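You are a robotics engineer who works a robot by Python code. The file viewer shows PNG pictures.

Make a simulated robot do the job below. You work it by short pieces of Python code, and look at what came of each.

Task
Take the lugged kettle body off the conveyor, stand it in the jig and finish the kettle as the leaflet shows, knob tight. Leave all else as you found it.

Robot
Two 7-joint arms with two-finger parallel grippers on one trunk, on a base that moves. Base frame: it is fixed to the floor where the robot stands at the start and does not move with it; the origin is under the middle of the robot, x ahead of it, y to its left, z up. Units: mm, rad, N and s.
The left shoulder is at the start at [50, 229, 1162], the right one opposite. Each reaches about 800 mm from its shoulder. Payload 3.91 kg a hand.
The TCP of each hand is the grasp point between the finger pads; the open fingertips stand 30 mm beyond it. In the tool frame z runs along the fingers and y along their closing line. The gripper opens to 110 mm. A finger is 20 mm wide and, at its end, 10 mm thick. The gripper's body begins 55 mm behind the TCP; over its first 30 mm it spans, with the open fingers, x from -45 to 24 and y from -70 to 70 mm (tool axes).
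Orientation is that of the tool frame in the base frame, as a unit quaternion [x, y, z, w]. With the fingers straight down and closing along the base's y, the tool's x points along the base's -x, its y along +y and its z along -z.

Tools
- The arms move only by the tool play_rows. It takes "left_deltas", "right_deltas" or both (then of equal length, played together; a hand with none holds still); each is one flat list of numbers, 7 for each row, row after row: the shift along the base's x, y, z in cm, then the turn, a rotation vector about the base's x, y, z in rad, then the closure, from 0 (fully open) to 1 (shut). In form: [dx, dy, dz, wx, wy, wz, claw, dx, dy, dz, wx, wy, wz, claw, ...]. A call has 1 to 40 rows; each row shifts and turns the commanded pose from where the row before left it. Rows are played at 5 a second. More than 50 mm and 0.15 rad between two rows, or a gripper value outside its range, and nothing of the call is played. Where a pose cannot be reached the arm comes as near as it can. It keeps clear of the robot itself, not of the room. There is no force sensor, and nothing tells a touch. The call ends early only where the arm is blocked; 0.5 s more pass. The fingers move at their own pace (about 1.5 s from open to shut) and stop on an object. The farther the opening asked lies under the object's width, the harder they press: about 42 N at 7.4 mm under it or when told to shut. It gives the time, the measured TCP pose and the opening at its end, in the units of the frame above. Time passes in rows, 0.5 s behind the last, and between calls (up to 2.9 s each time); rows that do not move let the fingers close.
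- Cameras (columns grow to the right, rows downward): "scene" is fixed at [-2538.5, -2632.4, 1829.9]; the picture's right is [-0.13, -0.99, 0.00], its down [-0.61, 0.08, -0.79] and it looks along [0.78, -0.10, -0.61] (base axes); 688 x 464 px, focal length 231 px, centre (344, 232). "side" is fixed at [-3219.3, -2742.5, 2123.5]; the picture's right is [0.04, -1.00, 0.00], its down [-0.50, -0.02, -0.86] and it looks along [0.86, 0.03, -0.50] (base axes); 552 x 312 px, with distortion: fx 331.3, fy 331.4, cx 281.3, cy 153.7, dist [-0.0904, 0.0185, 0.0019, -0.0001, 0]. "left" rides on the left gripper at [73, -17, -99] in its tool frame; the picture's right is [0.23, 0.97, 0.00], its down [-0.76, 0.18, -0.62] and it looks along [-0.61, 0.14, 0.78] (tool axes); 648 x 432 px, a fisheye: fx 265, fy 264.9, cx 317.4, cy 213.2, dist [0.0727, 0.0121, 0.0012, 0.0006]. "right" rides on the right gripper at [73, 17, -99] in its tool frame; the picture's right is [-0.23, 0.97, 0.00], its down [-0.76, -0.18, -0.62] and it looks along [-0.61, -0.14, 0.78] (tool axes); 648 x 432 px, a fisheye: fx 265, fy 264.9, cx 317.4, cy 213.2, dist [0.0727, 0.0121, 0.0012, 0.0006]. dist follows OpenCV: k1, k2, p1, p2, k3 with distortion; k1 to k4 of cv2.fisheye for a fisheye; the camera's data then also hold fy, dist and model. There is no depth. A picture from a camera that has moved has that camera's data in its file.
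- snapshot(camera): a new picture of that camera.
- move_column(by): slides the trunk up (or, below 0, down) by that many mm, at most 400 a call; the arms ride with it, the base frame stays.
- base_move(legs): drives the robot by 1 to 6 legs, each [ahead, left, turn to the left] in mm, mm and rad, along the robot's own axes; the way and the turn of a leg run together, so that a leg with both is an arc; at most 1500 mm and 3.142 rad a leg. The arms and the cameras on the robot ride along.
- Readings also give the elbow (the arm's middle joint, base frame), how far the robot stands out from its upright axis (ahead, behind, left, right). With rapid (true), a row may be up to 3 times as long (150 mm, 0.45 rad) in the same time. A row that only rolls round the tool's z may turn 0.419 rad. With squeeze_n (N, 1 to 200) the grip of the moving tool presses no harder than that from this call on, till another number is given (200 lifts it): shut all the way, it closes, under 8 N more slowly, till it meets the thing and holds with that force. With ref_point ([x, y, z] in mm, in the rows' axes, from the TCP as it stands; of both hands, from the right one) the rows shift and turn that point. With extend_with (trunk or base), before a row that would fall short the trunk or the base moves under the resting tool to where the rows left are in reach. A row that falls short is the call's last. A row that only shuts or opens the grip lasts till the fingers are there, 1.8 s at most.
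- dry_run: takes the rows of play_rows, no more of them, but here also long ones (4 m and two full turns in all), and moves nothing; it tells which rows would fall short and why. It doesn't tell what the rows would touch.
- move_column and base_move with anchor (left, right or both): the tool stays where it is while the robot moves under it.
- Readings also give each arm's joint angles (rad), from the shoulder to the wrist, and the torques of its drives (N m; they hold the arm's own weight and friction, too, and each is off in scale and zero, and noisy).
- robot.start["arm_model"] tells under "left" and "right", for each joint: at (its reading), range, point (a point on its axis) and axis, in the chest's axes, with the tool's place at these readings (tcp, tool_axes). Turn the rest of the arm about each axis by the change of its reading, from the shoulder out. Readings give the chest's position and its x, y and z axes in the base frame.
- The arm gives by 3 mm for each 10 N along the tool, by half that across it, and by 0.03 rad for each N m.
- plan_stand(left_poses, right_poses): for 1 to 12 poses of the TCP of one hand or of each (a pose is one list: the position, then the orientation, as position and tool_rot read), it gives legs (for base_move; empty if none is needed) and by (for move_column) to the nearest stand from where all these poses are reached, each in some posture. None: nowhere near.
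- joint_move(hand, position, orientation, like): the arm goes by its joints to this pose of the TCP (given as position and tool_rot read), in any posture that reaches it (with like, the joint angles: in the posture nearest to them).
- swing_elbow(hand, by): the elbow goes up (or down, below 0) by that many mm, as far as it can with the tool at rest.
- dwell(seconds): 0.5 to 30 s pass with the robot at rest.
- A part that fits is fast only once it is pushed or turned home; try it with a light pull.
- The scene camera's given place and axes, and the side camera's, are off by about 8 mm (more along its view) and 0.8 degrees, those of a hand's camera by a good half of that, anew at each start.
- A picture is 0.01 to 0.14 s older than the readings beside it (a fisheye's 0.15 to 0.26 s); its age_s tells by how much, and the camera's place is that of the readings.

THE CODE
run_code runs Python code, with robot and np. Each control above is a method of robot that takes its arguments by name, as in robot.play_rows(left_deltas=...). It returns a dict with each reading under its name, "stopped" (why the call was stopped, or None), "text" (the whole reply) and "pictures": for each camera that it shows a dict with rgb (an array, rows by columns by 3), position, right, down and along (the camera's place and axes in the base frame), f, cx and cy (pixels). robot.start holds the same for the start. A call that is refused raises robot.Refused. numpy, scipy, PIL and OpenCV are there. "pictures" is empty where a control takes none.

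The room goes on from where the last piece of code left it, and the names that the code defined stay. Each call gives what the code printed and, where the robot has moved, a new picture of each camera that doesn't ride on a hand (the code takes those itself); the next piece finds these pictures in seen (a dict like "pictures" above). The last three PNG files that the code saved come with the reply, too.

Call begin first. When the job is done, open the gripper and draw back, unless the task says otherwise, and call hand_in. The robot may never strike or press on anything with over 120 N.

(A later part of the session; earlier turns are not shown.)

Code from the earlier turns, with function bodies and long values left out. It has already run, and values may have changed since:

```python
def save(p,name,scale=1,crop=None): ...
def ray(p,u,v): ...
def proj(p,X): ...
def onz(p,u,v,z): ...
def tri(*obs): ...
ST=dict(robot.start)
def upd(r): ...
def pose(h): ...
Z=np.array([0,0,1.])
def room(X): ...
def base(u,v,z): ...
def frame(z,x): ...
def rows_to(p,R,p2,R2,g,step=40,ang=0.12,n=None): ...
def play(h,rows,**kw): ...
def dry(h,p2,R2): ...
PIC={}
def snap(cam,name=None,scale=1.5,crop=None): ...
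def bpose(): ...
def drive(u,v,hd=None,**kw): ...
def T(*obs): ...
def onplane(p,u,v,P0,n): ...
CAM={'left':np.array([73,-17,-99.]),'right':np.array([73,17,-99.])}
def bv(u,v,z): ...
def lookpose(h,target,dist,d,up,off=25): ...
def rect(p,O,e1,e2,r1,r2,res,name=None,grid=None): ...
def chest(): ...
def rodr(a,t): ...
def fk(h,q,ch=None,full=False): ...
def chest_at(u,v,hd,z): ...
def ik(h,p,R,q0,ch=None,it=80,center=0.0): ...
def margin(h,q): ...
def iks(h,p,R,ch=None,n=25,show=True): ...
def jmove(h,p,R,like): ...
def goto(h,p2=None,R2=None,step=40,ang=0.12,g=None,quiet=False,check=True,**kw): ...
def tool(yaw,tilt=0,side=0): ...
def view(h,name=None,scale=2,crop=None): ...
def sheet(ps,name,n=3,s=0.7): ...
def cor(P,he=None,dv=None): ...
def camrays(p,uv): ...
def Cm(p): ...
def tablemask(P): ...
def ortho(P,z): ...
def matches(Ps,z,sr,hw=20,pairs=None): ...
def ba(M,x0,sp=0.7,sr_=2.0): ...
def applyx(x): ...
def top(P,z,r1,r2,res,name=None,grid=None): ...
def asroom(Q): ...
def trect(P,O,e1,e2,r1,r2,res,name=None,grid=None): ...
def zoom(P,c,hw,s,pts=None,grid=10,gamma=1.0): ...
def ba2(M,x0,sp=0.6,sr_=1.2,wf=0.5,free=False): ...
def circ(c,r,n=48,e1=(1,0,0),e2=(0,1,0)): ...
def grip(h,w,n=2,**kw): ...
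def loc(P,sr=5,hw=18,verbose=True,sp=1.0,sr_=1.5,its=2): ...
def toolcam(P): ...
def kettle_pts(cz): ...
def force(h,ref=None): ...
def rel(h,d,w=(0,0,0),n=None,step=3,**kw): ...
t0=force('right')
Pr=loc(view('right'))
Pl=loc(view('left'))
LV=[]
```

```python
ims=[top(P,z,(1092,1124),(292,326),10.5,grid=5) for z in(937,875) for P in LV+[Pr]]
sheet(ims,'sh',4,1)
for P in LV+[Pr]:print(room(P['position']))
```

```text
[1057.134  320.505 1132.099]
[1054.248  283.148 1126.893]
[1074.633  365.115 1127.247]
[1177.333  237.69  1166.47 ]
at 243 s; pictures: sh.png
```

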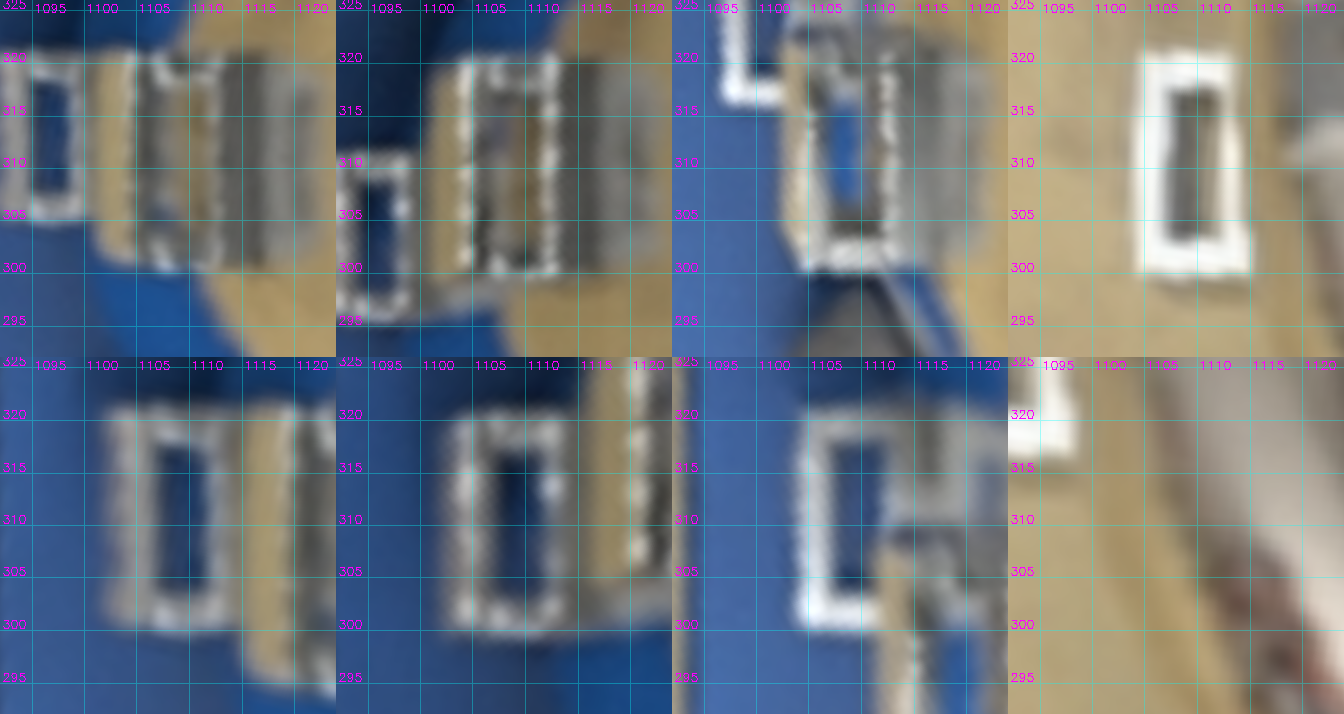

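```python
goto('right',bv(1150,280,1110),tool(120,10),step=25)
goto('right',bv(1420,150,1130),tool(100,15))
r=drive(980,-130)
print(room(pose('left')[0]),room(pose('right')[0]))
HB=np.array([693,474,829.])
for yaw in(33,213):
  for tl in(0,15,-15):
    R=tool(yaw,tl);print(yaw,tl);o=iks('left',bv(693,474,852),R,n=8)
print('place')
for tl in(90,75):
    o=iks('left',bv(1060,287,918),tool(90,tl),n=12);print()
```

```text
right room [1149.854  282.734 1111.3  ] err [-0.146  2.734  1.3  ] rot err 0.006 w 110.1 q [ 1.78  0.22 -1.45  1.25 -1.52  1.65  0.52]
right room [1419.082  147.86  1128.9  ] err [-0.918 -2.14  -1.1  ] rot err 0.008 w 110.1 q [ 1.82  1.19 -1.34  2.06 -1.43  1.73  0.7 ]
base [ 973.417 -125.386    1.562] stands [512.0, 295.0, 576.0, 575.0]
[ 669.016  333.437 1077.9  ] [1267.095  278.435 1129.3  ]
33 0
[ 1.38  0.56 -1.63  0.92 -1.6   1.35 -0.62] margin 0.66 elbow [ 603.  195. 1110.]
[ 0.92 -0.02  0.29  0.92 -0.25 -1.81  1.93] margin 0.20 elbow [751. 184. 990.]
33 15
[ 1.26  0.71 -1.43  1.07 -1.58  1.19 -0.67] margin 0.81 elbow [ 564.  165. 1089.]
[ 1.    0.61 -0.88  1.07  1.18 -1.42  2.42] margin 0.58 elbow [ 584.  154. 1032.]
[ 0.84  0.43 -0.39  1.07  0.79 -1.62  2.29] margin 0.39 elbow [628. 151. 987.]
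[ 1.58 -0.28  2.07  1.07  1.59  1.2  -1.83] margin 0.12 elbow [ 819.  228. 1155.]
33 -15
[ 1.41  0.35 -1.74  0.67 -1.65  1.52 -0.65] margin 0.49 elbow [ 661.  219. 1111.]
[ 1.41 -0.29  1.74  0.67  1.24  1.38 -1.31] margin 0.11 elbow [ 821.  223. 1110.]
213 0
[ 1.31  0.55 -1.46  0.92  1.41 -1.41 -0.62] margin 0.60 elbow [ 604.  192. 1094.]
[ 1.53 -0.31  1.98  0.92  1.34  1.22  1.58] margin 0.09 elbow [ 828.  225. 1142.]
213 15
[ 1.36  0.36 -1.59  0.67  1.36 -1.56 -0.65] margin 0.44 elbow [ 660.  217. 1100.]
[ 1.03  0.01  0.06  0.67 -0.28 -1.82 -1.08] margin 0.19 elbow [ 745.  201. 1019.]
[ 1.4  -0.29  1.71  0.67  1.27  1.38  1.83] margin 0.11 elbow [ 821.  222. 1108.]
213 -15
[ 1.16  0.69 -1.23  1.07  1.43 -1.27 -0.68] margin 0.73 elbow [ 568.  160. 1069.]
[ 1.27  0.71 -1.46  1.07 -1.57  1.18  2.47] margin 0.53 elbow [ 564.  165. 1092.]
[ 1.54 -0.3   1.99  1.07  1.66  1.24  1.32] margin 0.10 elbow [ 824.  226. 1145.]
place
[ 0.27 -0.03 -1.24  1.7  -1.25 -1.31 -1.82] margin 0.37 elbow [776.  13. 866.]
[ 0.18 -0.06 -1.16  1.7   1.81  1.21  1.3 ] margin 0.34 elbow [786. -12. 861.]

[ 0.33 -0.05 -1.22  1.81 -0.93 -1.46 -2.  ] margin 0.35 elbow [784.  30. 873.]
[ 0.18 -0.12 -1.1   1.81  2.11  1.32  1.04] margin 0.28 elbow [802. -12. 864.]
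[ 1.54 -0.25 -2.21  1.81 -2.79  1.86  2.33] margin 0.07 elbow [ 844.  220. 1141.]
at 248 s; pictures: scene, side
```

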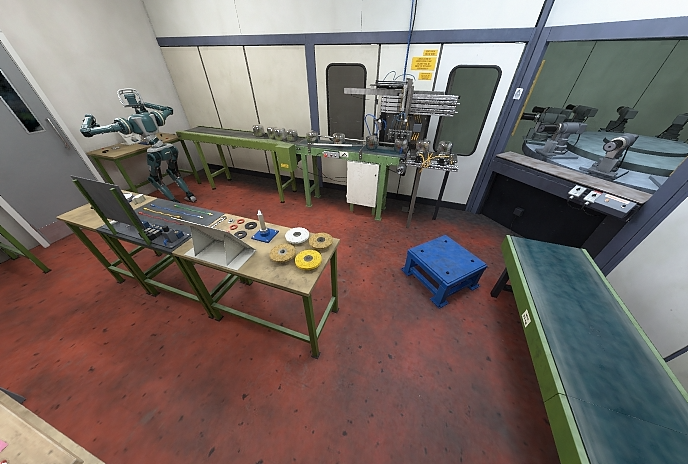

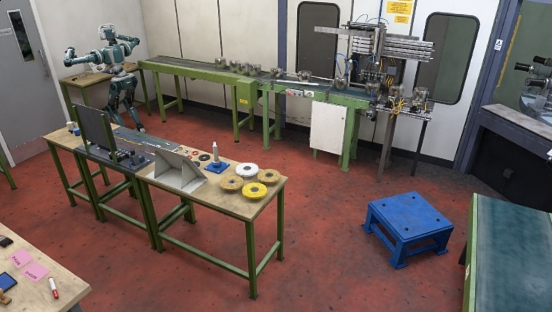

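```python
HV=[]
for tgt,dist,d,up in [((705,450,829),165,(0.0,0.0,-1),(0.84,0.54,0)),((705,445,829),170,(-0.3,0.5,-0.8),(0,1,0)),((700,445,829),170,(0.5,0.35,-0.8),(0.84,0.54,0)),((705,445,829),175,(-0.5,-0.3,-0.8),(0.84,0.54,0))]:
    p,R=lookpose('left',tgt,dist,d,up,22 if d[0]>-0.4 else 32)
    low=min(room(p+R.apply([sx,sy,30]))[2] for sx in(-10,10) for sy in(-65,65));low2=min(room(p+R.apply([sx,sy,-55]))[2] for sx in(-45,24) for sy in(-70,70))
    if low<848:p=p+Z*(848-low)
    print(room(p),low,low2)
    try:
        goto('left',p+40*Z,R,step=20,ang=0.08);goto('left',p,R,step=15);HV.append(loc(view('left')));goto('left',p+40*Z,R,step=20,quiet=True)
    except RuntimeError as e: print(e)
sheet([zoom(P,np.round(proj(P,bv(705,450,829))[0]),(100,85),3.5,gamma=0.6) for P in HV],'sh',2,1)
```

```text
[688.454 419.154 879.562] 843.3009355073638 909.0003323759837
left room [690.163 419.071 919.3  ] err [ 1.709 -0.083 -0.262] rot err 0.005 w 110.0 q [ 1.15  0.96 -1.18  1.5  -1.62  1.26 -0.54]
left room [685.864 417.839 878.8  ] err [-2.59  -1.315 -0.762] rot err 0.006 w 110.0 q [ 1.08  0.95 -1.19  1.45 -1.63  1.18 -0.58]
loc n 122 res 0.21 dv [ 1.387 -0.544  0.654  0.162 -0.645 -0.64 ] sd [0.103 0.135 0.144] TCP [688.511 417.703 879.583]
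[730.905 392.902 895.399] 802.2648064737106 823.1970272907016
left room [731.765 392.448 936.7  ] err [ 0.86  -0.454  1.301] rot err 0.009 w 110.0 q [ 1.31  0.95 -1.69  2.1  -2.86  1.37  1.24]
left room [729.615 391.608 893.6  ] err [-1.29  -1.294 -1.799] rot err 0.005 w 110.0 q [ 1.68  0.79 -2.28  2.04 -2.86  1.25  1.63]
loc n 202 res 0.10 dv [ 1.227  0.016  1.07   1.526 -0.729 -0.612] sd [0.137 0.168 0.205] TCP [730.752 392.498 894.783]
[663.141 400.322 873.854] 824.5373885363248 837.6723055988655
left room [661.283 401.897 911.1  ] err [-1.858  1.575 -2.754] rot err 0.005 w 110.0 q [ 1.88  1.09 -2.55  1.52 -2.88 -0.59  1.08]
left room [665.21  400.045 876.2  ] err [ 2.069 -0.277  2.346] rot err 0.010 w 110.0 q [ 1.75  1.07 -2.48  1.47 -2.82 -0.58  0.99]
loc n 175 res 0.15 dv [ 1.544 -1.572  1.066  0.686 -1.083 -0.889] sd [0.107 0.17  0.164] TCP [666.573 399.19  876.505]
[734.281 442.337 880.09 ] 844.3989866215527 928.0580606473188
left hand would fall short: row 1 (row 1: joint 3, 5 at its end (1 is at the shoulder); short by 84.0 mm and 1.117 rad; another posture of the arm reaches the last pose; with extend_with the robot looks for a place from which the rows are in reach)
at 266 s; pictures: scene, side, sh.png
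```

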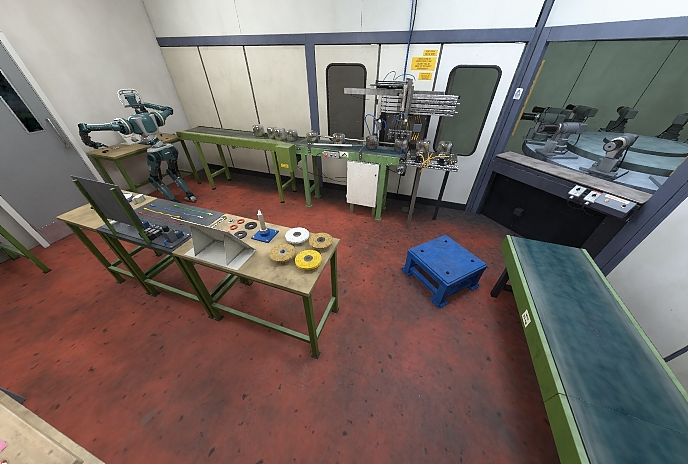

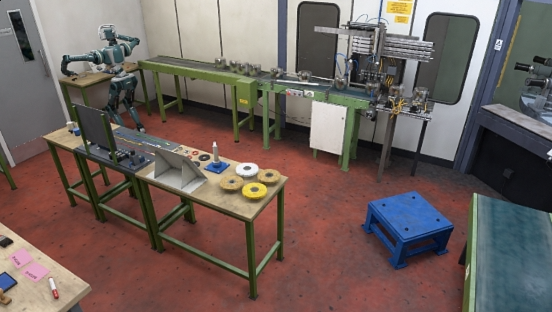

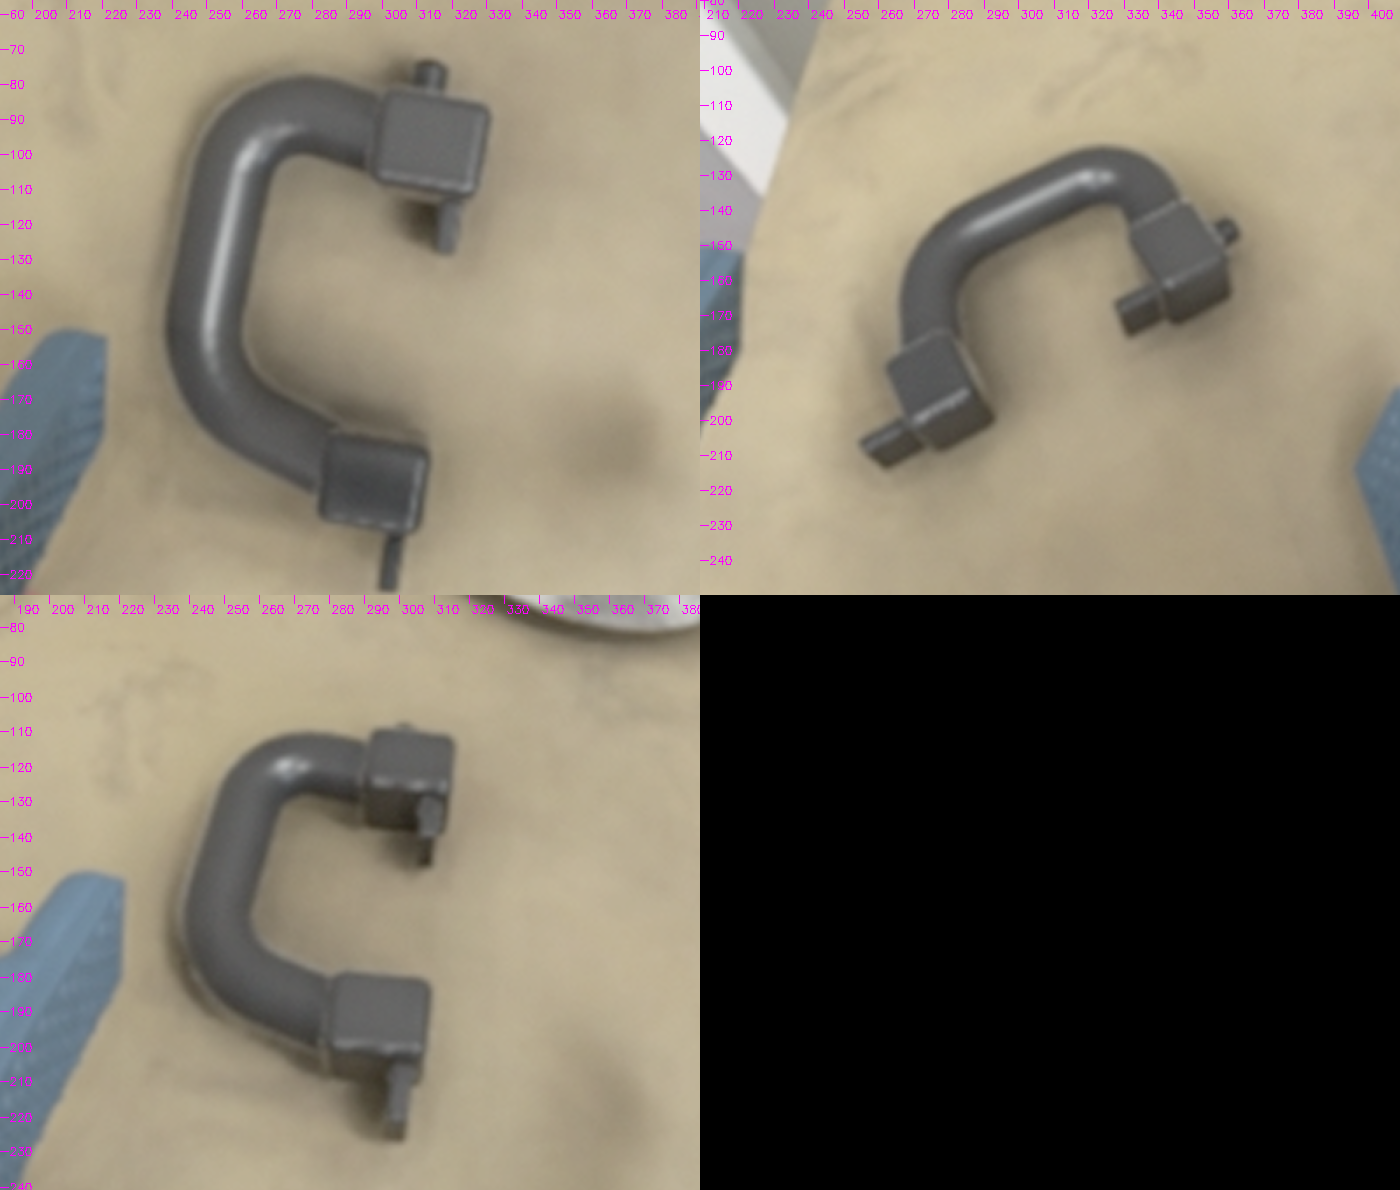

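```python
def gam(P,g=0.6):
    Q=dict(P);Q['rgb']=(255*(P['rgb']/255.)**g).astype(np.uint8);return Q
ha=np.radians(33);eC=np.array([np.cos(ha),np.sin(ha),0]);eA=np.array([np.sin(ha),-np.cos(ha),0])
ims=[rect(gam(P),(693,474,z),eA,eC,(-15,55),(-65,50),6.3,None,5) for z in(830,839) for P in HV]
sheet(ims,'sh',3,1)
for P in HV:
    c=room(P['position'])-[693,474,821];print(c@eA,c@eC,c[2])
print(ST['left_joint angles'],room(pose('left')[0]))
```

```text
26.01501499740035 1.2905136217143491 183.8244210746144
130.78795133711347 -7.405214039777543 198.40720476118884
33.693439278218264 -108.56835075915808 178.03381227181364
[1.897, 1.094, -2.562, 1.525, -2.871, -0.59, 1.084] [661.543 400.241 912.8  ]
at 266 s; pictures: sh.png
```

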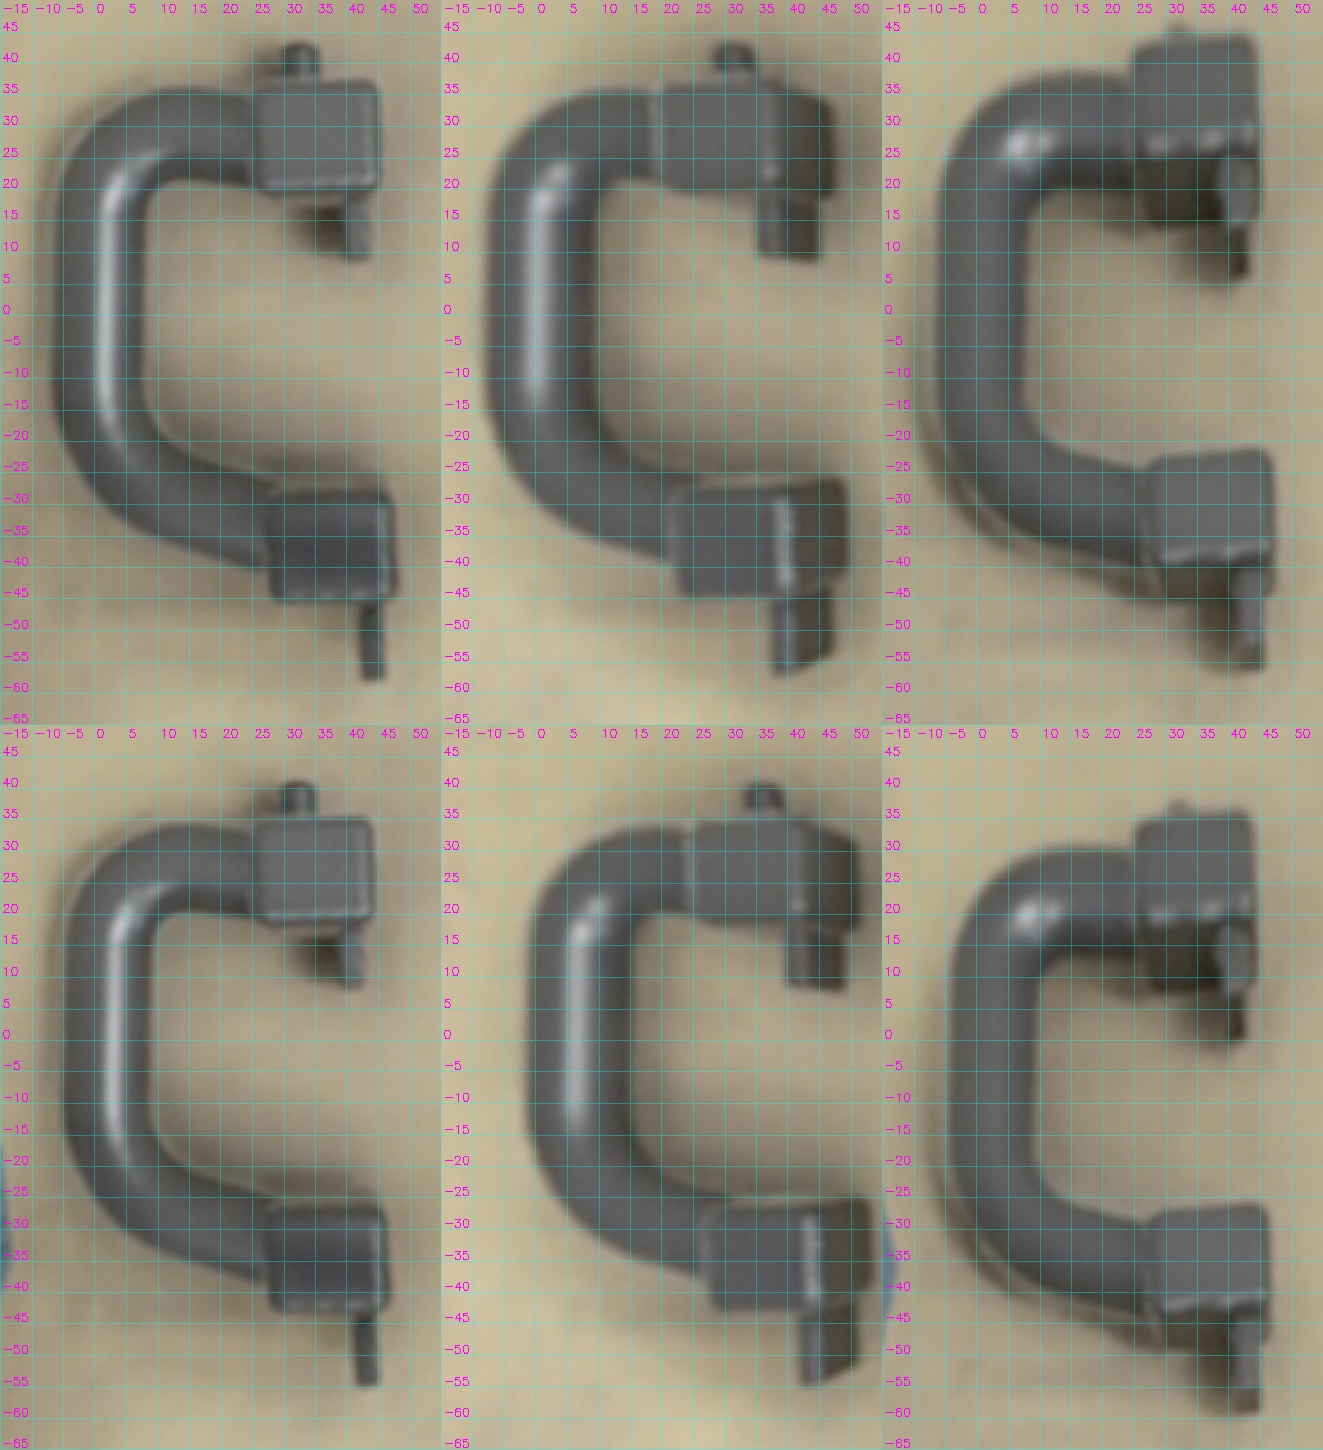

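```python
def best(h,p,R,ch,seeds):
    out=[]
    for s in seeds:
        q,a,b=ik(h,p,R,s,ch,center=1.0)
        if a<1 and b<.01: out.append(q)
    return out
seeds=[[0.5,0.5,-1.2,1.7,-1.25,-1.0,-1.8],[0.5,0.5,-1.2,1.7,1.8,1.0,1.3],[1.3,0.8,-1.5,1.7,-2.4,0.9,1.3],[1.3,0.8,-1.5,1.7,0.4,-0.9,-1.8]]
for ub in(1080,1200):
  for vb in(-300,-400):
    for zc in(1162,1060):
      for tl in(90,78):
        ch=chest_at(ub,vb,np.pi/2,zc);p=bv(1067,288,921);R=tool(90,tl)
        o=best('left',p,R,ch,seeds)
        print(ub,vb,zc,tl,' | '.join('%s m%.2f'%(np.round(q,1),margin('left',q).min()) for q in o))
```

```text
1080 -300 1162 90 [ 0.7  0.2 -1.2  1.5 -0.9 -1.1 -1.6] m0.61 | [ 0.5  0.1 -0.9  1.5  2.1  0.9  1.4] m0.48 | [ 0.7  0.2 -1.2  1.5 -0.8 -1.1 -1.6] m0.61
1080 -300 1162 78 [ 0.8  0.2 -1.2  1.6 -0.5 -1.2 -1.7] m0.64 | [ 0.5  0.  -0.8  1.6  2.4  1.   1. ] m0.44 | [ 0.8  0.2 -1.3  1.6 -0.5 -1.2 -1.7] m0.65
1080 -300 1060 90 [ 0.9  0.2 -1.2  1.7 -0.6 -1.2 -1.8] m0.65 | [ 0.6  0.1 -0.8  1.7  2.4  1.   1. ] m0.46 | [ 0.9  0.3 -1.2  1.7 -0.6 -1.3 -1.8] m0.66
1080 -300 1060 78 [ 1.   0.3 -1.3  1.7 -0.2 -1.4 -1.8] m0.62 | [ 0.6 -0.  -0.7  1.7  2.6  1.2  0.8] m0.27 | [ 1.1  0.3 -1.3  1.7 -0.2 -1.4 -1.8] m0.62
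1080 -400 1162 90 [ 0.9  0.1 -1.3  1.  -0.8 -0.9 -1.4] m0.48 | [ 0.7 -0.  -0.9  1.   2.1  0.7  1.6] m0.37 | [ 0.9  0.1 -1.3  1.  -0.8 -0.9 -1.4] m0.48
1080 -400 1162 78 [ 1.   0.1 -1.3  1.1 -0.4 -0.9 -1.6] m0.52 | [ 0.7 -0.1 -0.7  1.1  2.5  0.8  1.1] m0.34 | [ 1.   0.1 -1.4  1.1 -0.4 -1.  -1.6] m0.52
1080 -400 1060 90 [ 1.1  0.2 -1.3  1.3 -0.5 -1.  -1.6] m0.57 | [ 0.8 -0.  -0.8  1.3  2.4  0.8  1.2] m0.39 | [ 1.1  0.2 -1.3  1.3 -0.5 -1.  -1.6] m0.57
1080 -400 1060 78 [ 1.2  0.2 -1.4  1.3 -0.1 -1.1 -1.7] m0.59 | [ 0.8 -0.1 -0.6  1.3  2.7  0.9  0.8] m0.21 | [ 1.2  0.2 -1.4  1.3 -0.1 -1.1 -1.7] m0.59
1200 -300 1162 90 [ 0.6  0.5 -1.   1.7 -0.8 -0.9 -1.6] m0.82 | [ 0.3  0.3 -0.7  1.7  2.2  0.7  1.3] m0.62 | [ 0.6  0.5 -1.1  1.7 -0.8 -1.  -1.5] m0.82
1200 -300 1162 78 [ 0.7  0.6 -1.2  1.8 -0.4 -1.1 -1.7] m0.74 | [ 0.4  0.3 -0.7  1.8  2.6  0.9  1. ] m0.22 | [ 0.8  0.6 -1.2  1.8 -0.4 -1.1 -1.7] m0.74
1200 -300 1060 90 [ 0.8  0.6 -1.1  1.9 -0.5 -1.1 -1.7] m0.61 | [ 0.5  0.4 -0.7  1.9  2.6  0.9  1. ] m0.28 | [ 0.9  0.6 -1.2  1.9 -0.5 -1.1 -1.7] m0.61
1200 -300 1060 78 [ 1.   0.7 -1.2  1.9 -0.1 -1.2 -1.8] m0.57 | [ 1.1  0.7 -1.3  1.9 -0.1 -1.2 -1.7] m0.57
1200 -400 1162 90 [ 0.8  0.4 -1.1  1.3 -0.8 -0.8 -1.4] m0.77 | [ 0.6  0.2 -0.6  1.3  2.2  0.5  1.4] m0.59 | [ 0.8  0.4 -1.2  1.3 -0.8 -0.8 -1.4] m0.79
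1200 -400 1162 78 [ 1.   0.4 -1.2  1.3 -0.4 -0.8 -1.6] m0.83 | [ 0.6  0.2 -0.7  1.3  2.7  0.7  1. ] m0.17 | [ 1.   0.4 -1.3  1.3 -0.3 -0.8 -1.6] m0.84
1200 -400 1060 90 [ 1.   0.5 -1.2  1.5 -0.5 -0.9 -1.6] m0.88 | [ 0.7  0.3 -0.7  1.5  2.6  0.7  1.1] m0.26 | [ 1.1  0.5 -1.2  1.5 -0.4 -0.9 -1.6] m0.89
1200 -400 1060 78 [ 1.2  0.5 -1.3  1.5 -0.1 -1.  -1.7] m0.92 | [ 1.2  0.5 -1.4  1.5 -0.1 -1.  -1.7] m0.92
at 266 s; pictures: none, as the robot has not moved
```

```python
p,R=pose('left')
print(dry('left',p+bv(0,0,90),R))
goto('left',p+bv(10,-10,90),tool(33,45),step=15,ang=0.05)
```

```text
left hand would fall short: row 1 (row 1: joint 3, 5 at its end (1 is at the shoulder); short by 92.0 mm and 0.0 rad; another posture of the arm reaches the last pose; with extend_with the robot looks for a place from which the rows are in reach)
Traceback (most recent call last):
  File "code48", line 4, in <module>
    goto('left',p+bv(10,-10,90),tool(33,45),step=15,ang=0.05)
    ~~~~^^^^^^^^^^^^^^^^^^^^^^^^^^^^^^^^^^^^^^^^^^^^^^^^^^^^^
  File "code16", line 10, in goto
    if 'every row is in reach' not in t: raise RuntimeError(t)
                                         ^^^^^^^^^^^^^^^^^^^^^
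RuntimeError: left hand would fall short: row 1 (row 1: joint 3, 5 at its end (1 is at the shoulder); short by 93.0 mm and 0.262 rad; another posture of the arm reaches the last pose; with extend_with the robot looks for a place from which the rows are in reach)
at 266 s; pictures: scene, side
```

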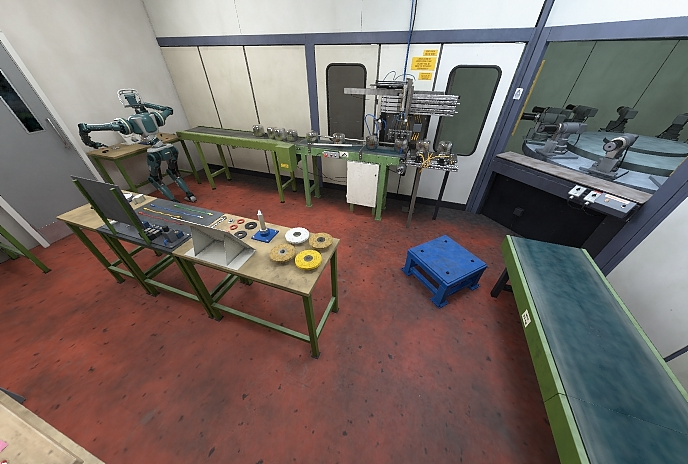

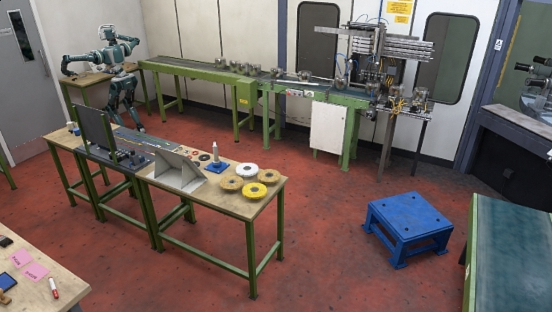

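```python
upd(robot.move_column(by=100));print(room(pose('left')[0]),ST['chest position'])
jmove('left',bv(690,420,1030),tool(33,10),[1.38,0.56,-1.63,0.92,-1.6,1.35,-0.62])
upd(robot.move_column(by=-130));print(room(pose('left')[0]),room(pose('right')[0]),ST['chest position'])
```

```text
[ 662.571  399.968 1011.7  ] [819.5, -544.9, 1267.5]
left room [ 689.452  420.058 1031.2  ] err [-0.466  0.295  1.2  ] rot 0.007 [ 1.2   0.85 -1.14  1.44 -1.75  1.52 -0.46]
[690.305 420.814 901.5  ] [1267.136  277.675 1100.2  ] [819.3, -545.3, 1134.7]
at 274 s; pictures: scene, side
```

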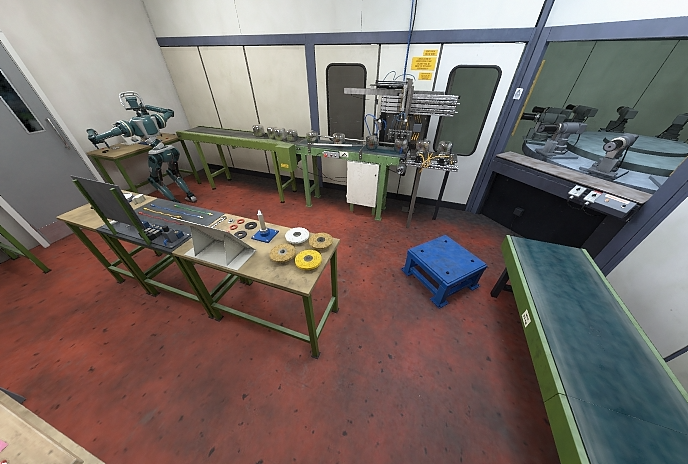

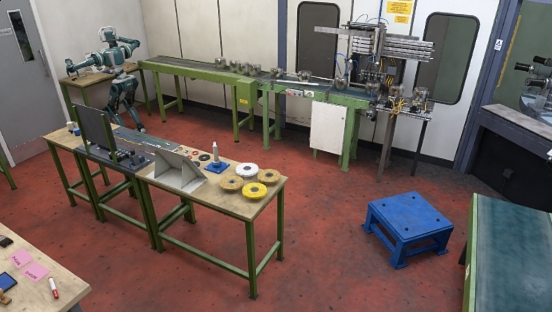

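```python
def fine(h,p2,R2,tol=0.5,n=3,step=4,verbose=True):
    """servo on the camera-refined pose"""
    for k in range(n+1):
        P=loc(view(h),verbose=False);p,R=P['true'];d=np.array(p2)-p;w=(R2*R.inv()).as_rotvec()
        if verbose:print('  fine',room(p),'d',room(d),'w',room(w)*1000,'dv',np.round(P['dv'],1))
        if k==n or(np.linalg.norm(d)<tol and np.linalg.norm(w)<0.004):break
        rel(h,room(d),room(w),step=step)
    return P
grip('left',36,1)
Rg=tool(32.5,0)
goto('left',bv(693.4,473.4,885),Rg,step=12,ang=0.06)
P=fine('left',bv(693.4,473.4,880),Rg);PIC['h0']=P
sheet([rect(gam(P),(693,474,830),eA,eC,(-35,55),(-65,50),6.3,None,5),rect(gam(HV[0]),(693,474,830),eA,eC,(-35,55),(-65,50),6.3,None,5)],'sh',2,1)
```

```text
left width 36.3
left room [694.524 472.314 884.5  ] err [ 1.124 -1.086 -0.5  ] rot err 0.006 w 36.3 q [ 1.29  0.58 -1.21  1.02 -1.88  1.62 -0.6 ]
  fine [695.91  472.201 885.285] d [-2.51   1.199 -5.285] w [-0.55  -3.185 -0.056] dv [ 1.  -0.6  0.6 -0.3  0.9  0.6]
  fine [693.858 472.424 880.184] d [-0.458  0.976 -0.184] w [-0.586 -3.914 -0.586] dv [ 1.6 -1.6 -0.8 -0.6 -0.  -1. ]
  fine [693.229 473.316 880.271] d [ 0.171  0.084 -0.271] w [-2.107 -1.539 -0.706] dv [ 1.1 -1.3 -0.2 -1.   1.5 -0. ]
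at 280 s; pictures: scene, side, sh.png
```

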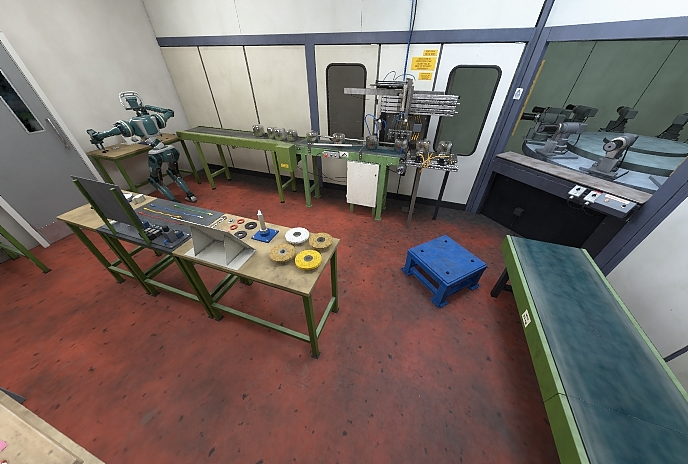

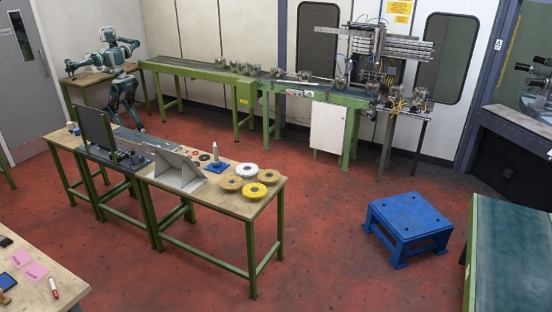

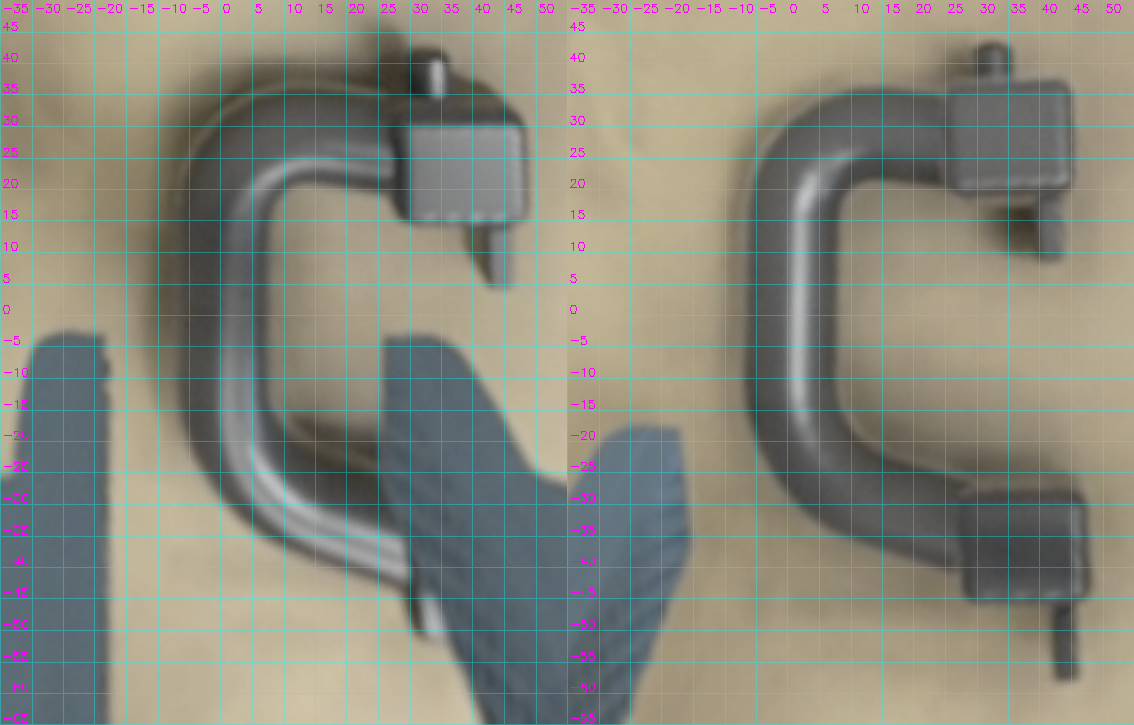

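```python
rel('left',(0,0,-22));t0=force('left');print(room(pose('left')[0]))
rel('left',(0,0,-3));print(room(pose('left')[0]),force('left',t0))
for k in range(7):
    rel('left',(0,0,-1));F=force('left',t0);print(room(pose('left')[0]),F)
    if F[2]>2.5:break
P=loc(view('left'))
```

```text
[691.761 474.519 858.3  ]
[691.584 474.877 854.3  ] [ 0.1  1.6 -0.5]
[691.185 475.684 853.9  ] [-0.5 -0.1 -0.1]
[691.585 475.101 853.1  ] [-0.1  0.  -0.1]
[692.568 474.917 852.1  ] [-0.  -0.4  0.1]
[691.935 473.489 850.9  ] [ 0.4  1.2 -0.5]
[691.846 473.445 850.8  ] [ 0.7  1.  -1. ]
[691.089 474.298 850.6  ] [-0.  -0.3  1. ]
[691.047 474.835 850.6  ] [-0.1 -2.   4.7]
loc n 107 res 0.32 dv [ 1.677 -2.186  0.448 -0.418  0.12  -0.27 ] sd [0.076 0.112 0.105] TCP [692.891 474.356 850.015]
at 286 s; pictures: scene, side
```

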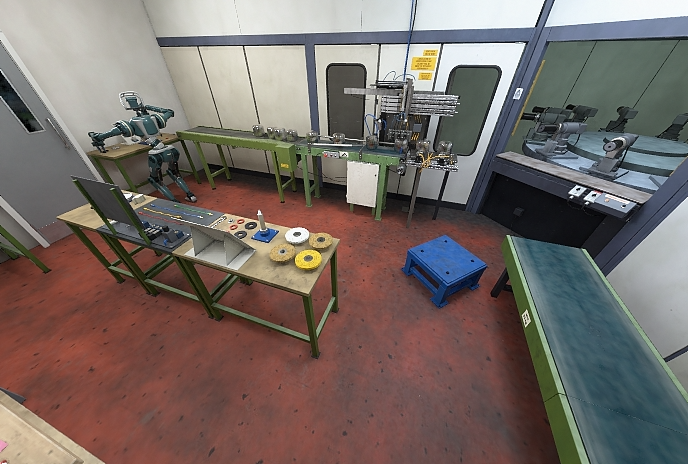

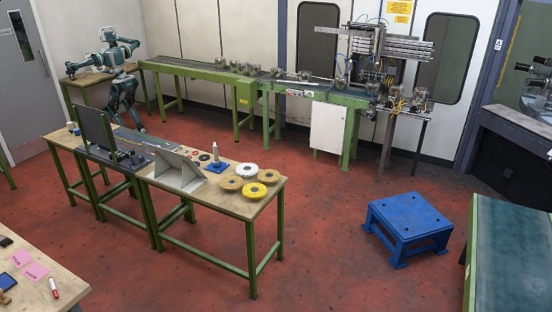

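```python
rel('left',(0.4,-0.7,2.5));print(room(pose('left')[0]),force('left',t0))
Pa=loc(view('left'))
grip('left',20,1);grip('left',0,2,squeeze_n=7);grip('left',0,2,squeeze_n=200)
print(force('left',t0))
Pb=loc(view('left'))
rel('left',(0,0,40),step=6)
Pc=loc(view('left'));PIC['h1']=Pc;print(ST['left_width'])
sheet([trect(gam(Q),(0,0,21.3),(0,1,0),(1,0,0),(-30,60),(-65,50),5.2,None,5) for Q in(Pa,Pb,Pc)],'sh',3,1)
```

```text
[692.032 475.099 851.4  ] [ 0.4  0.9 -1.7]
loc n 111 res 0.32 dv [ 0.899 -0.623 -0.548  0.616  0.994 -1.181] sd [0.077 0.11  0.107] TCP [694.045 474.003 850.885]
left width 20.3
left width 15.2
left width 14.6
[ 0.6  1.  -1. ]
loc n 116 res 0.31 dv [ 0.864 -0.515 -0.555  0.507  0.849 -1.014] sd [0.077 0.108 0.104] TCP [693.921 473.96  850.872]
loc n 146 res 0.27 dv [ 2.143 -1.204 -0.24   0.174  0.491 -1.109] sd [0.108 0.132 0.12 ] TCP [694.197 475.136 890.064]
14.6
at 292 s; pictures: scene, side, sh.png
```

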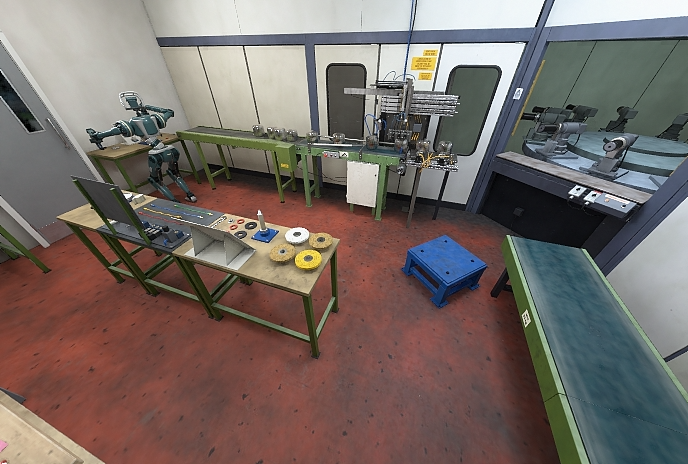

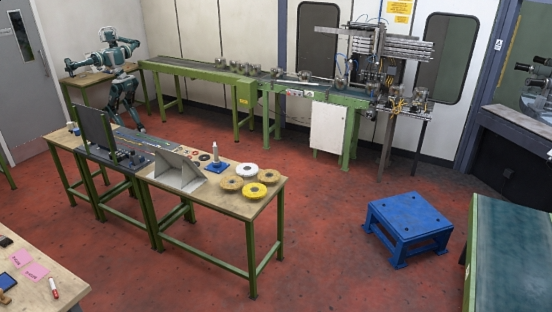

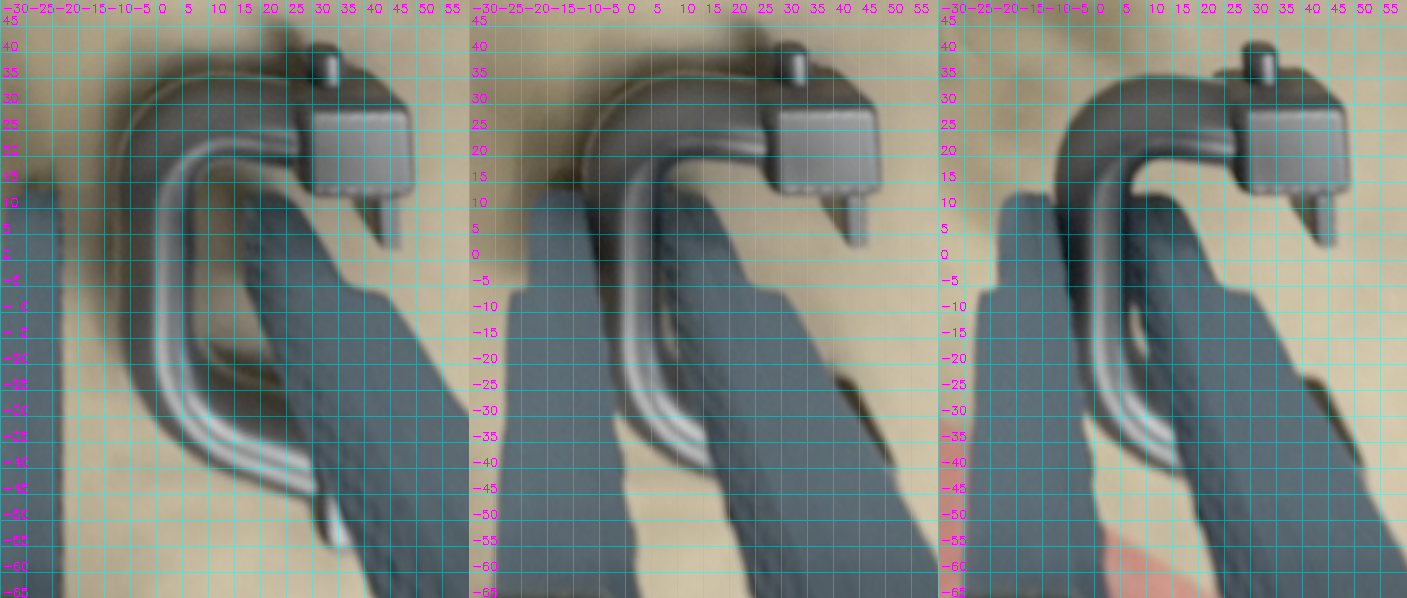

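```python
goto('left',bv(700,450,1020),Rg,step=15)
r=drive(1170,-320,np.pi/2)
print(room(pose('left')[0]),room(pose('right')[0]),ST['chest position'])
Rp=tool(90,90)
o=iks('left',bv(1000,270,1020),Rp,n=14)
print(dry('left',bv(1000,270,1020),Rp))
```

```text
left room [ 699.427  449.528 1021.6  ] err [-0.573 -0.472  1.6  ] rot err 0.004 w 14.6 q [ 1.55  0.65 -1.25  1.16 -1.71  1.84 -0.5 ]
base [1178.527 -325.079    1.575] stands [654.0, 295.0, 469.0, 576.0]
[ 895.764  248.177 1020.1  ] [1464.714   83.518 1098.   ] [912.1, -813.5, 1134.8]
[ 0.84  0.73 -1.05  1.94 -0.4  -1.04 -1.76] margin 0.57 elbow [754. -89. 981.]
[ 0.6   0.58 -0.73  1.94  2.73  0.94  1.11] margin 0.13 elbow [ 790. -112.  924.]
[ 0.3  -0.3   0.04  1.94 -0.07 -0.66  2.9 ] margin 0.10 elbow [1039. -170.  857.]
left hand would fall short: row 1 (row 1: joint 5 at its end (1 is at the shoulder); short by 24.0 mm and 0.401 rad; another posture of the arm reaches the last pose; with extend_with the robot looks for a place from which the rows are in reach)
at 297 s; pictures: scene, side
```

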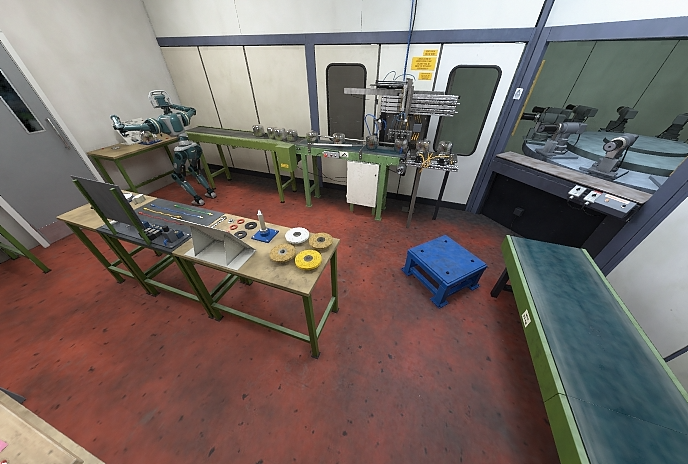

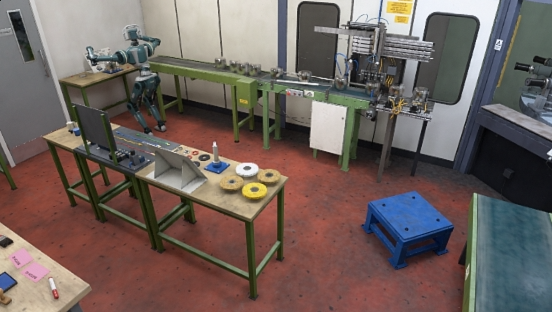

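```python
def sweep(h,qb,n=9):
    qa=np.array(ST[h+'_joint angles'])
    for s in np.linspace(0,1,n):
        p,Rm,pts,_=fk(h,qa+(np.array(qb)-qa)*s,None,True);print(np.round(room(p+Rm@[0,0,30])),'cam',np.round(room(p+Rm@CAM[h])),'wrist',np.round(room(pts[5])),'elbow',np.round(room(pts[3])))
qb,a,b=ik('left',bv(900,250,1030),Rp,[0.84,0.73,-1.05,1.94,-0.4,-1.04,-1.76]);print(qb,a,b)
sweep('left',qb)
```

```text
[ 0.762  1.054 -0.96   2.034 -0.336 -0.849 -1.641] 0.0017174827951878457 6.21170968705494e-06
[896. 247. 990.] cam [ 947.  302. 1119.] wrist [ 895.  248. 1210.] elbow [ 776.  -17. 1134.]
[966. 266. 970.] cam [ 982.  288. 1117.] wrist [ 895.  235. 1176.] elbow [ 763.  -28. 1111.]
[1029.  275.  980.] cam [1000.  268. 1126.] wrist [ 895.  217. 1145.] elbow [ 751.  -41. 1090.]
[1069.  279. 1011.] cam [ 999.  247. 1139.] wrist [ 895.  197. 1117.] elbow [ 739.  -56. 1071.]
[1079.  286. 1049.] cam [ 984.  226. 1148.] wrist [ 895.  173. 1092.] elbow [ 727.  -73. 1055.]
[1059.  294. 1079.] cam [ 960.  208. 1149.] wrist [ 895.  148. 1071.] elbow [ 716.  -92. 1042.]
[1016.  301. 1088.] cam [ 932.  190. 1142.] wrist [ 896.  120. 1054.] elbow [ 706. -112. 1032.]
[ 959.  299. 1071.] cam [ 906.  171. 1126.] wrist [ 898.   91. 1040.] elbow [ 696. -132. 1025.]
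[ 900.  280. 1030.] cam [ 883.  151. 1103.] wrist [ 900.   60. 1030.] elbow [ 687. -152. 1022.]
at 297 s; pictures: none, as the robot has not moved
```

```python
goto('left',bv(860,200,1070),tool(50,15),step=20)
qb,a,b=ik('left',bv(860,240,1070),Rp,qb);sweep('left',qb,5)
jmove('left',bv(860,240,1070),Rp,qb)
goto('left',bv(1020,288,975),Rp,step=15)
Pl=loc(view('left','c',2))
for tgt,dist,d,up in [((1060,310,960),210,(-0.35,0.1,-0.9),(-1,0,0)),((1060,310,960),210,(-0.6,0.3,-0.7),(0,0,1)),((1060,310,960),210,(-0.4,-0.4,-0.8),(-1,-1,0))]:
    p,R=lookpose('right',tgt,dist,d,up,20);print(room(p),room(p+R.apply([0,0,30])),dry('right',p,R))
```

```text
left room [ 859.628  199.642 1071.1  ] err [-0.372 -0.358  1.1  ] rot err 0.004 w 14.6 q [ 1.51  0.96 -1.09  1.52 -1.59  1.74 -0.15]
[ 866.  205. 1043.] cam [ 876.  244. 1186.] wrist [ 829.  161. 1255.] elbow [ 705.  -83. 1132.]
[ 987.  225. 1060.] cam [ 930.  215. 1198.] wrist [ 835.  145. 1198.] elbow [ 694. -102. 1103.]
[1025.  240. 1125.] cam [ 919.  182. 1212.] wrist [ 842.  120. 1148.] elbow [ 683. -126. 1081.]
[ 966.  271. 1147.] cam [ 878.  160. 1194.] wrist [ 850.   88. 1105.] elbow [ 673. -152. 1065.]
[ 860.  270. 1070.] cam [ 843.  141. 1143.] wrist [ 860.   50. 1070.] elbow [ 665. -178. 1058.]
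Traceback (most recent call last):
  File "code55", line 4, in <module>
    jmove('left',bv(860,240,1070),Rp,qb)
    ~~~~~^^^^^^^^^^^^^^^^^^^^^^^^^^^^^^^
  File "code14", line 5, in jmove
    r=upd(robot.joint_move(hand=h,position=[float(x) for x in p],orientation=[float(x) for x in R.as_quat()],like=[float(x) for x in like]))
          ~~~~~~~~~~~~~~~~^^^^^^^^^^^^^^^^^^^^^^^^^^^^^^^^^^^^^^^^^^^^^^^^^^^^^^^^^^^^^^^^^^^^^^^^^^^^^^^^^^^^^^^^^^^^^^^^^^^^^^^^^^^^^^^^^
Refused: it found no way there; nothing moved
at 298 s; pictures: scene, side
```

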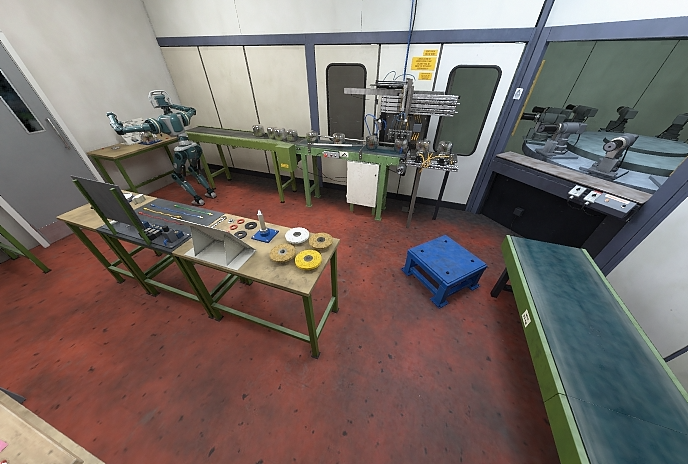

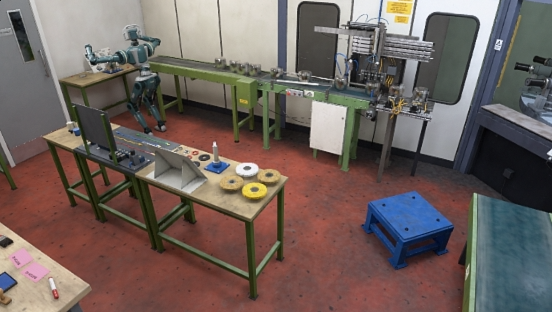

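```python
qa=np.array(ST['left_joint angles'])
for s in(0.35,0.68,1.0):
    q=qa+(qb-qa)*s;p,R=fk('left',q);print(np.round(q,2))
    jmove('left',p,R,q)
goto('left',bv(1020,288,975),Rp,step=15)
Pl=loc(view('left','c',2))
for tgt,dist,d,up in [((1060,310,960),210,(-0.35,0.1,-0.9),(-1,0,0)),((1060,310,960),210,(-0.6,0.3,-0.7),(0,0,1)),((1060,310,960),210,(-0.4,-0.4,-0.8),(-1,-1,0))]:
    p,R=lookpose('right',tgt,dist,d,up,20);print(room(p),room(p+R.apply([0,0,30])),dry('right',p,R))
```

```text
[ 1.26  1.05 -1.03  1.72 -1.1   0.86 -0.67]
left room [ 990.025  216.57  1097.2  ] err [-0.481  0.451 -0.698] rot 0.008 [ 1.32  1.06 -1.12  1.72 -1.05  0.82 -0.7 ]
[ 1.03  1.13 -0.97  1.9  -0.64  0.03 -1.17]
left room [ 970.631  239.11  1149.3  ] err [-0.403  0.113  0.673] rot 0.005 [ 1.05  1.13 -0.98  1.91 -0.71  0.02 -1.09]
[ 0.81  1.21 -0.91  2.08 -0.19 -0.77 -1.65]
left room [ 860.082  239.8   1070.5  ] err [-0.722 -0.515 -0.2  ] rot 0.003 [ 0.8   1.21 -0.91  2.08 -0.19 -0.78 -1.66]
left room [1019.568  289.956  979.2  ] err [-0.432  1.956  4.2  ] rot err 0.005 w 14.6 q [ 0.78  0.62 -1.06  1.79 -0.53 -0.97 -1.71]
loc n 61 res 0.21 dv [ 0.85   0.358  0.864  0.188  0.412 -0.706] sd [0.35  0.363 0.394] TCP [1020.304  289.817  978.268]
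[1125.57   285.01  1030.967] [1105.836  287.505 1008.509] every row is in reach
[1131.766  255.11  1002.391] [1107.694  267.146  989.136] every row is in reach
[1129.637  355.595 1015.064] [1112.204  338.162  997.971] right hand would fall short: row 1 (row 1: the arm is stretched; short by 118.0 mm and 0.611 rad; no clear posture reaches the last pose from here; it does with the base 200.0 mm ahead and 0.0 to the left; with extend_with the robot looks for a place from which the rows are in reach)
at 308 s; pictures: scene, side, c.png
```

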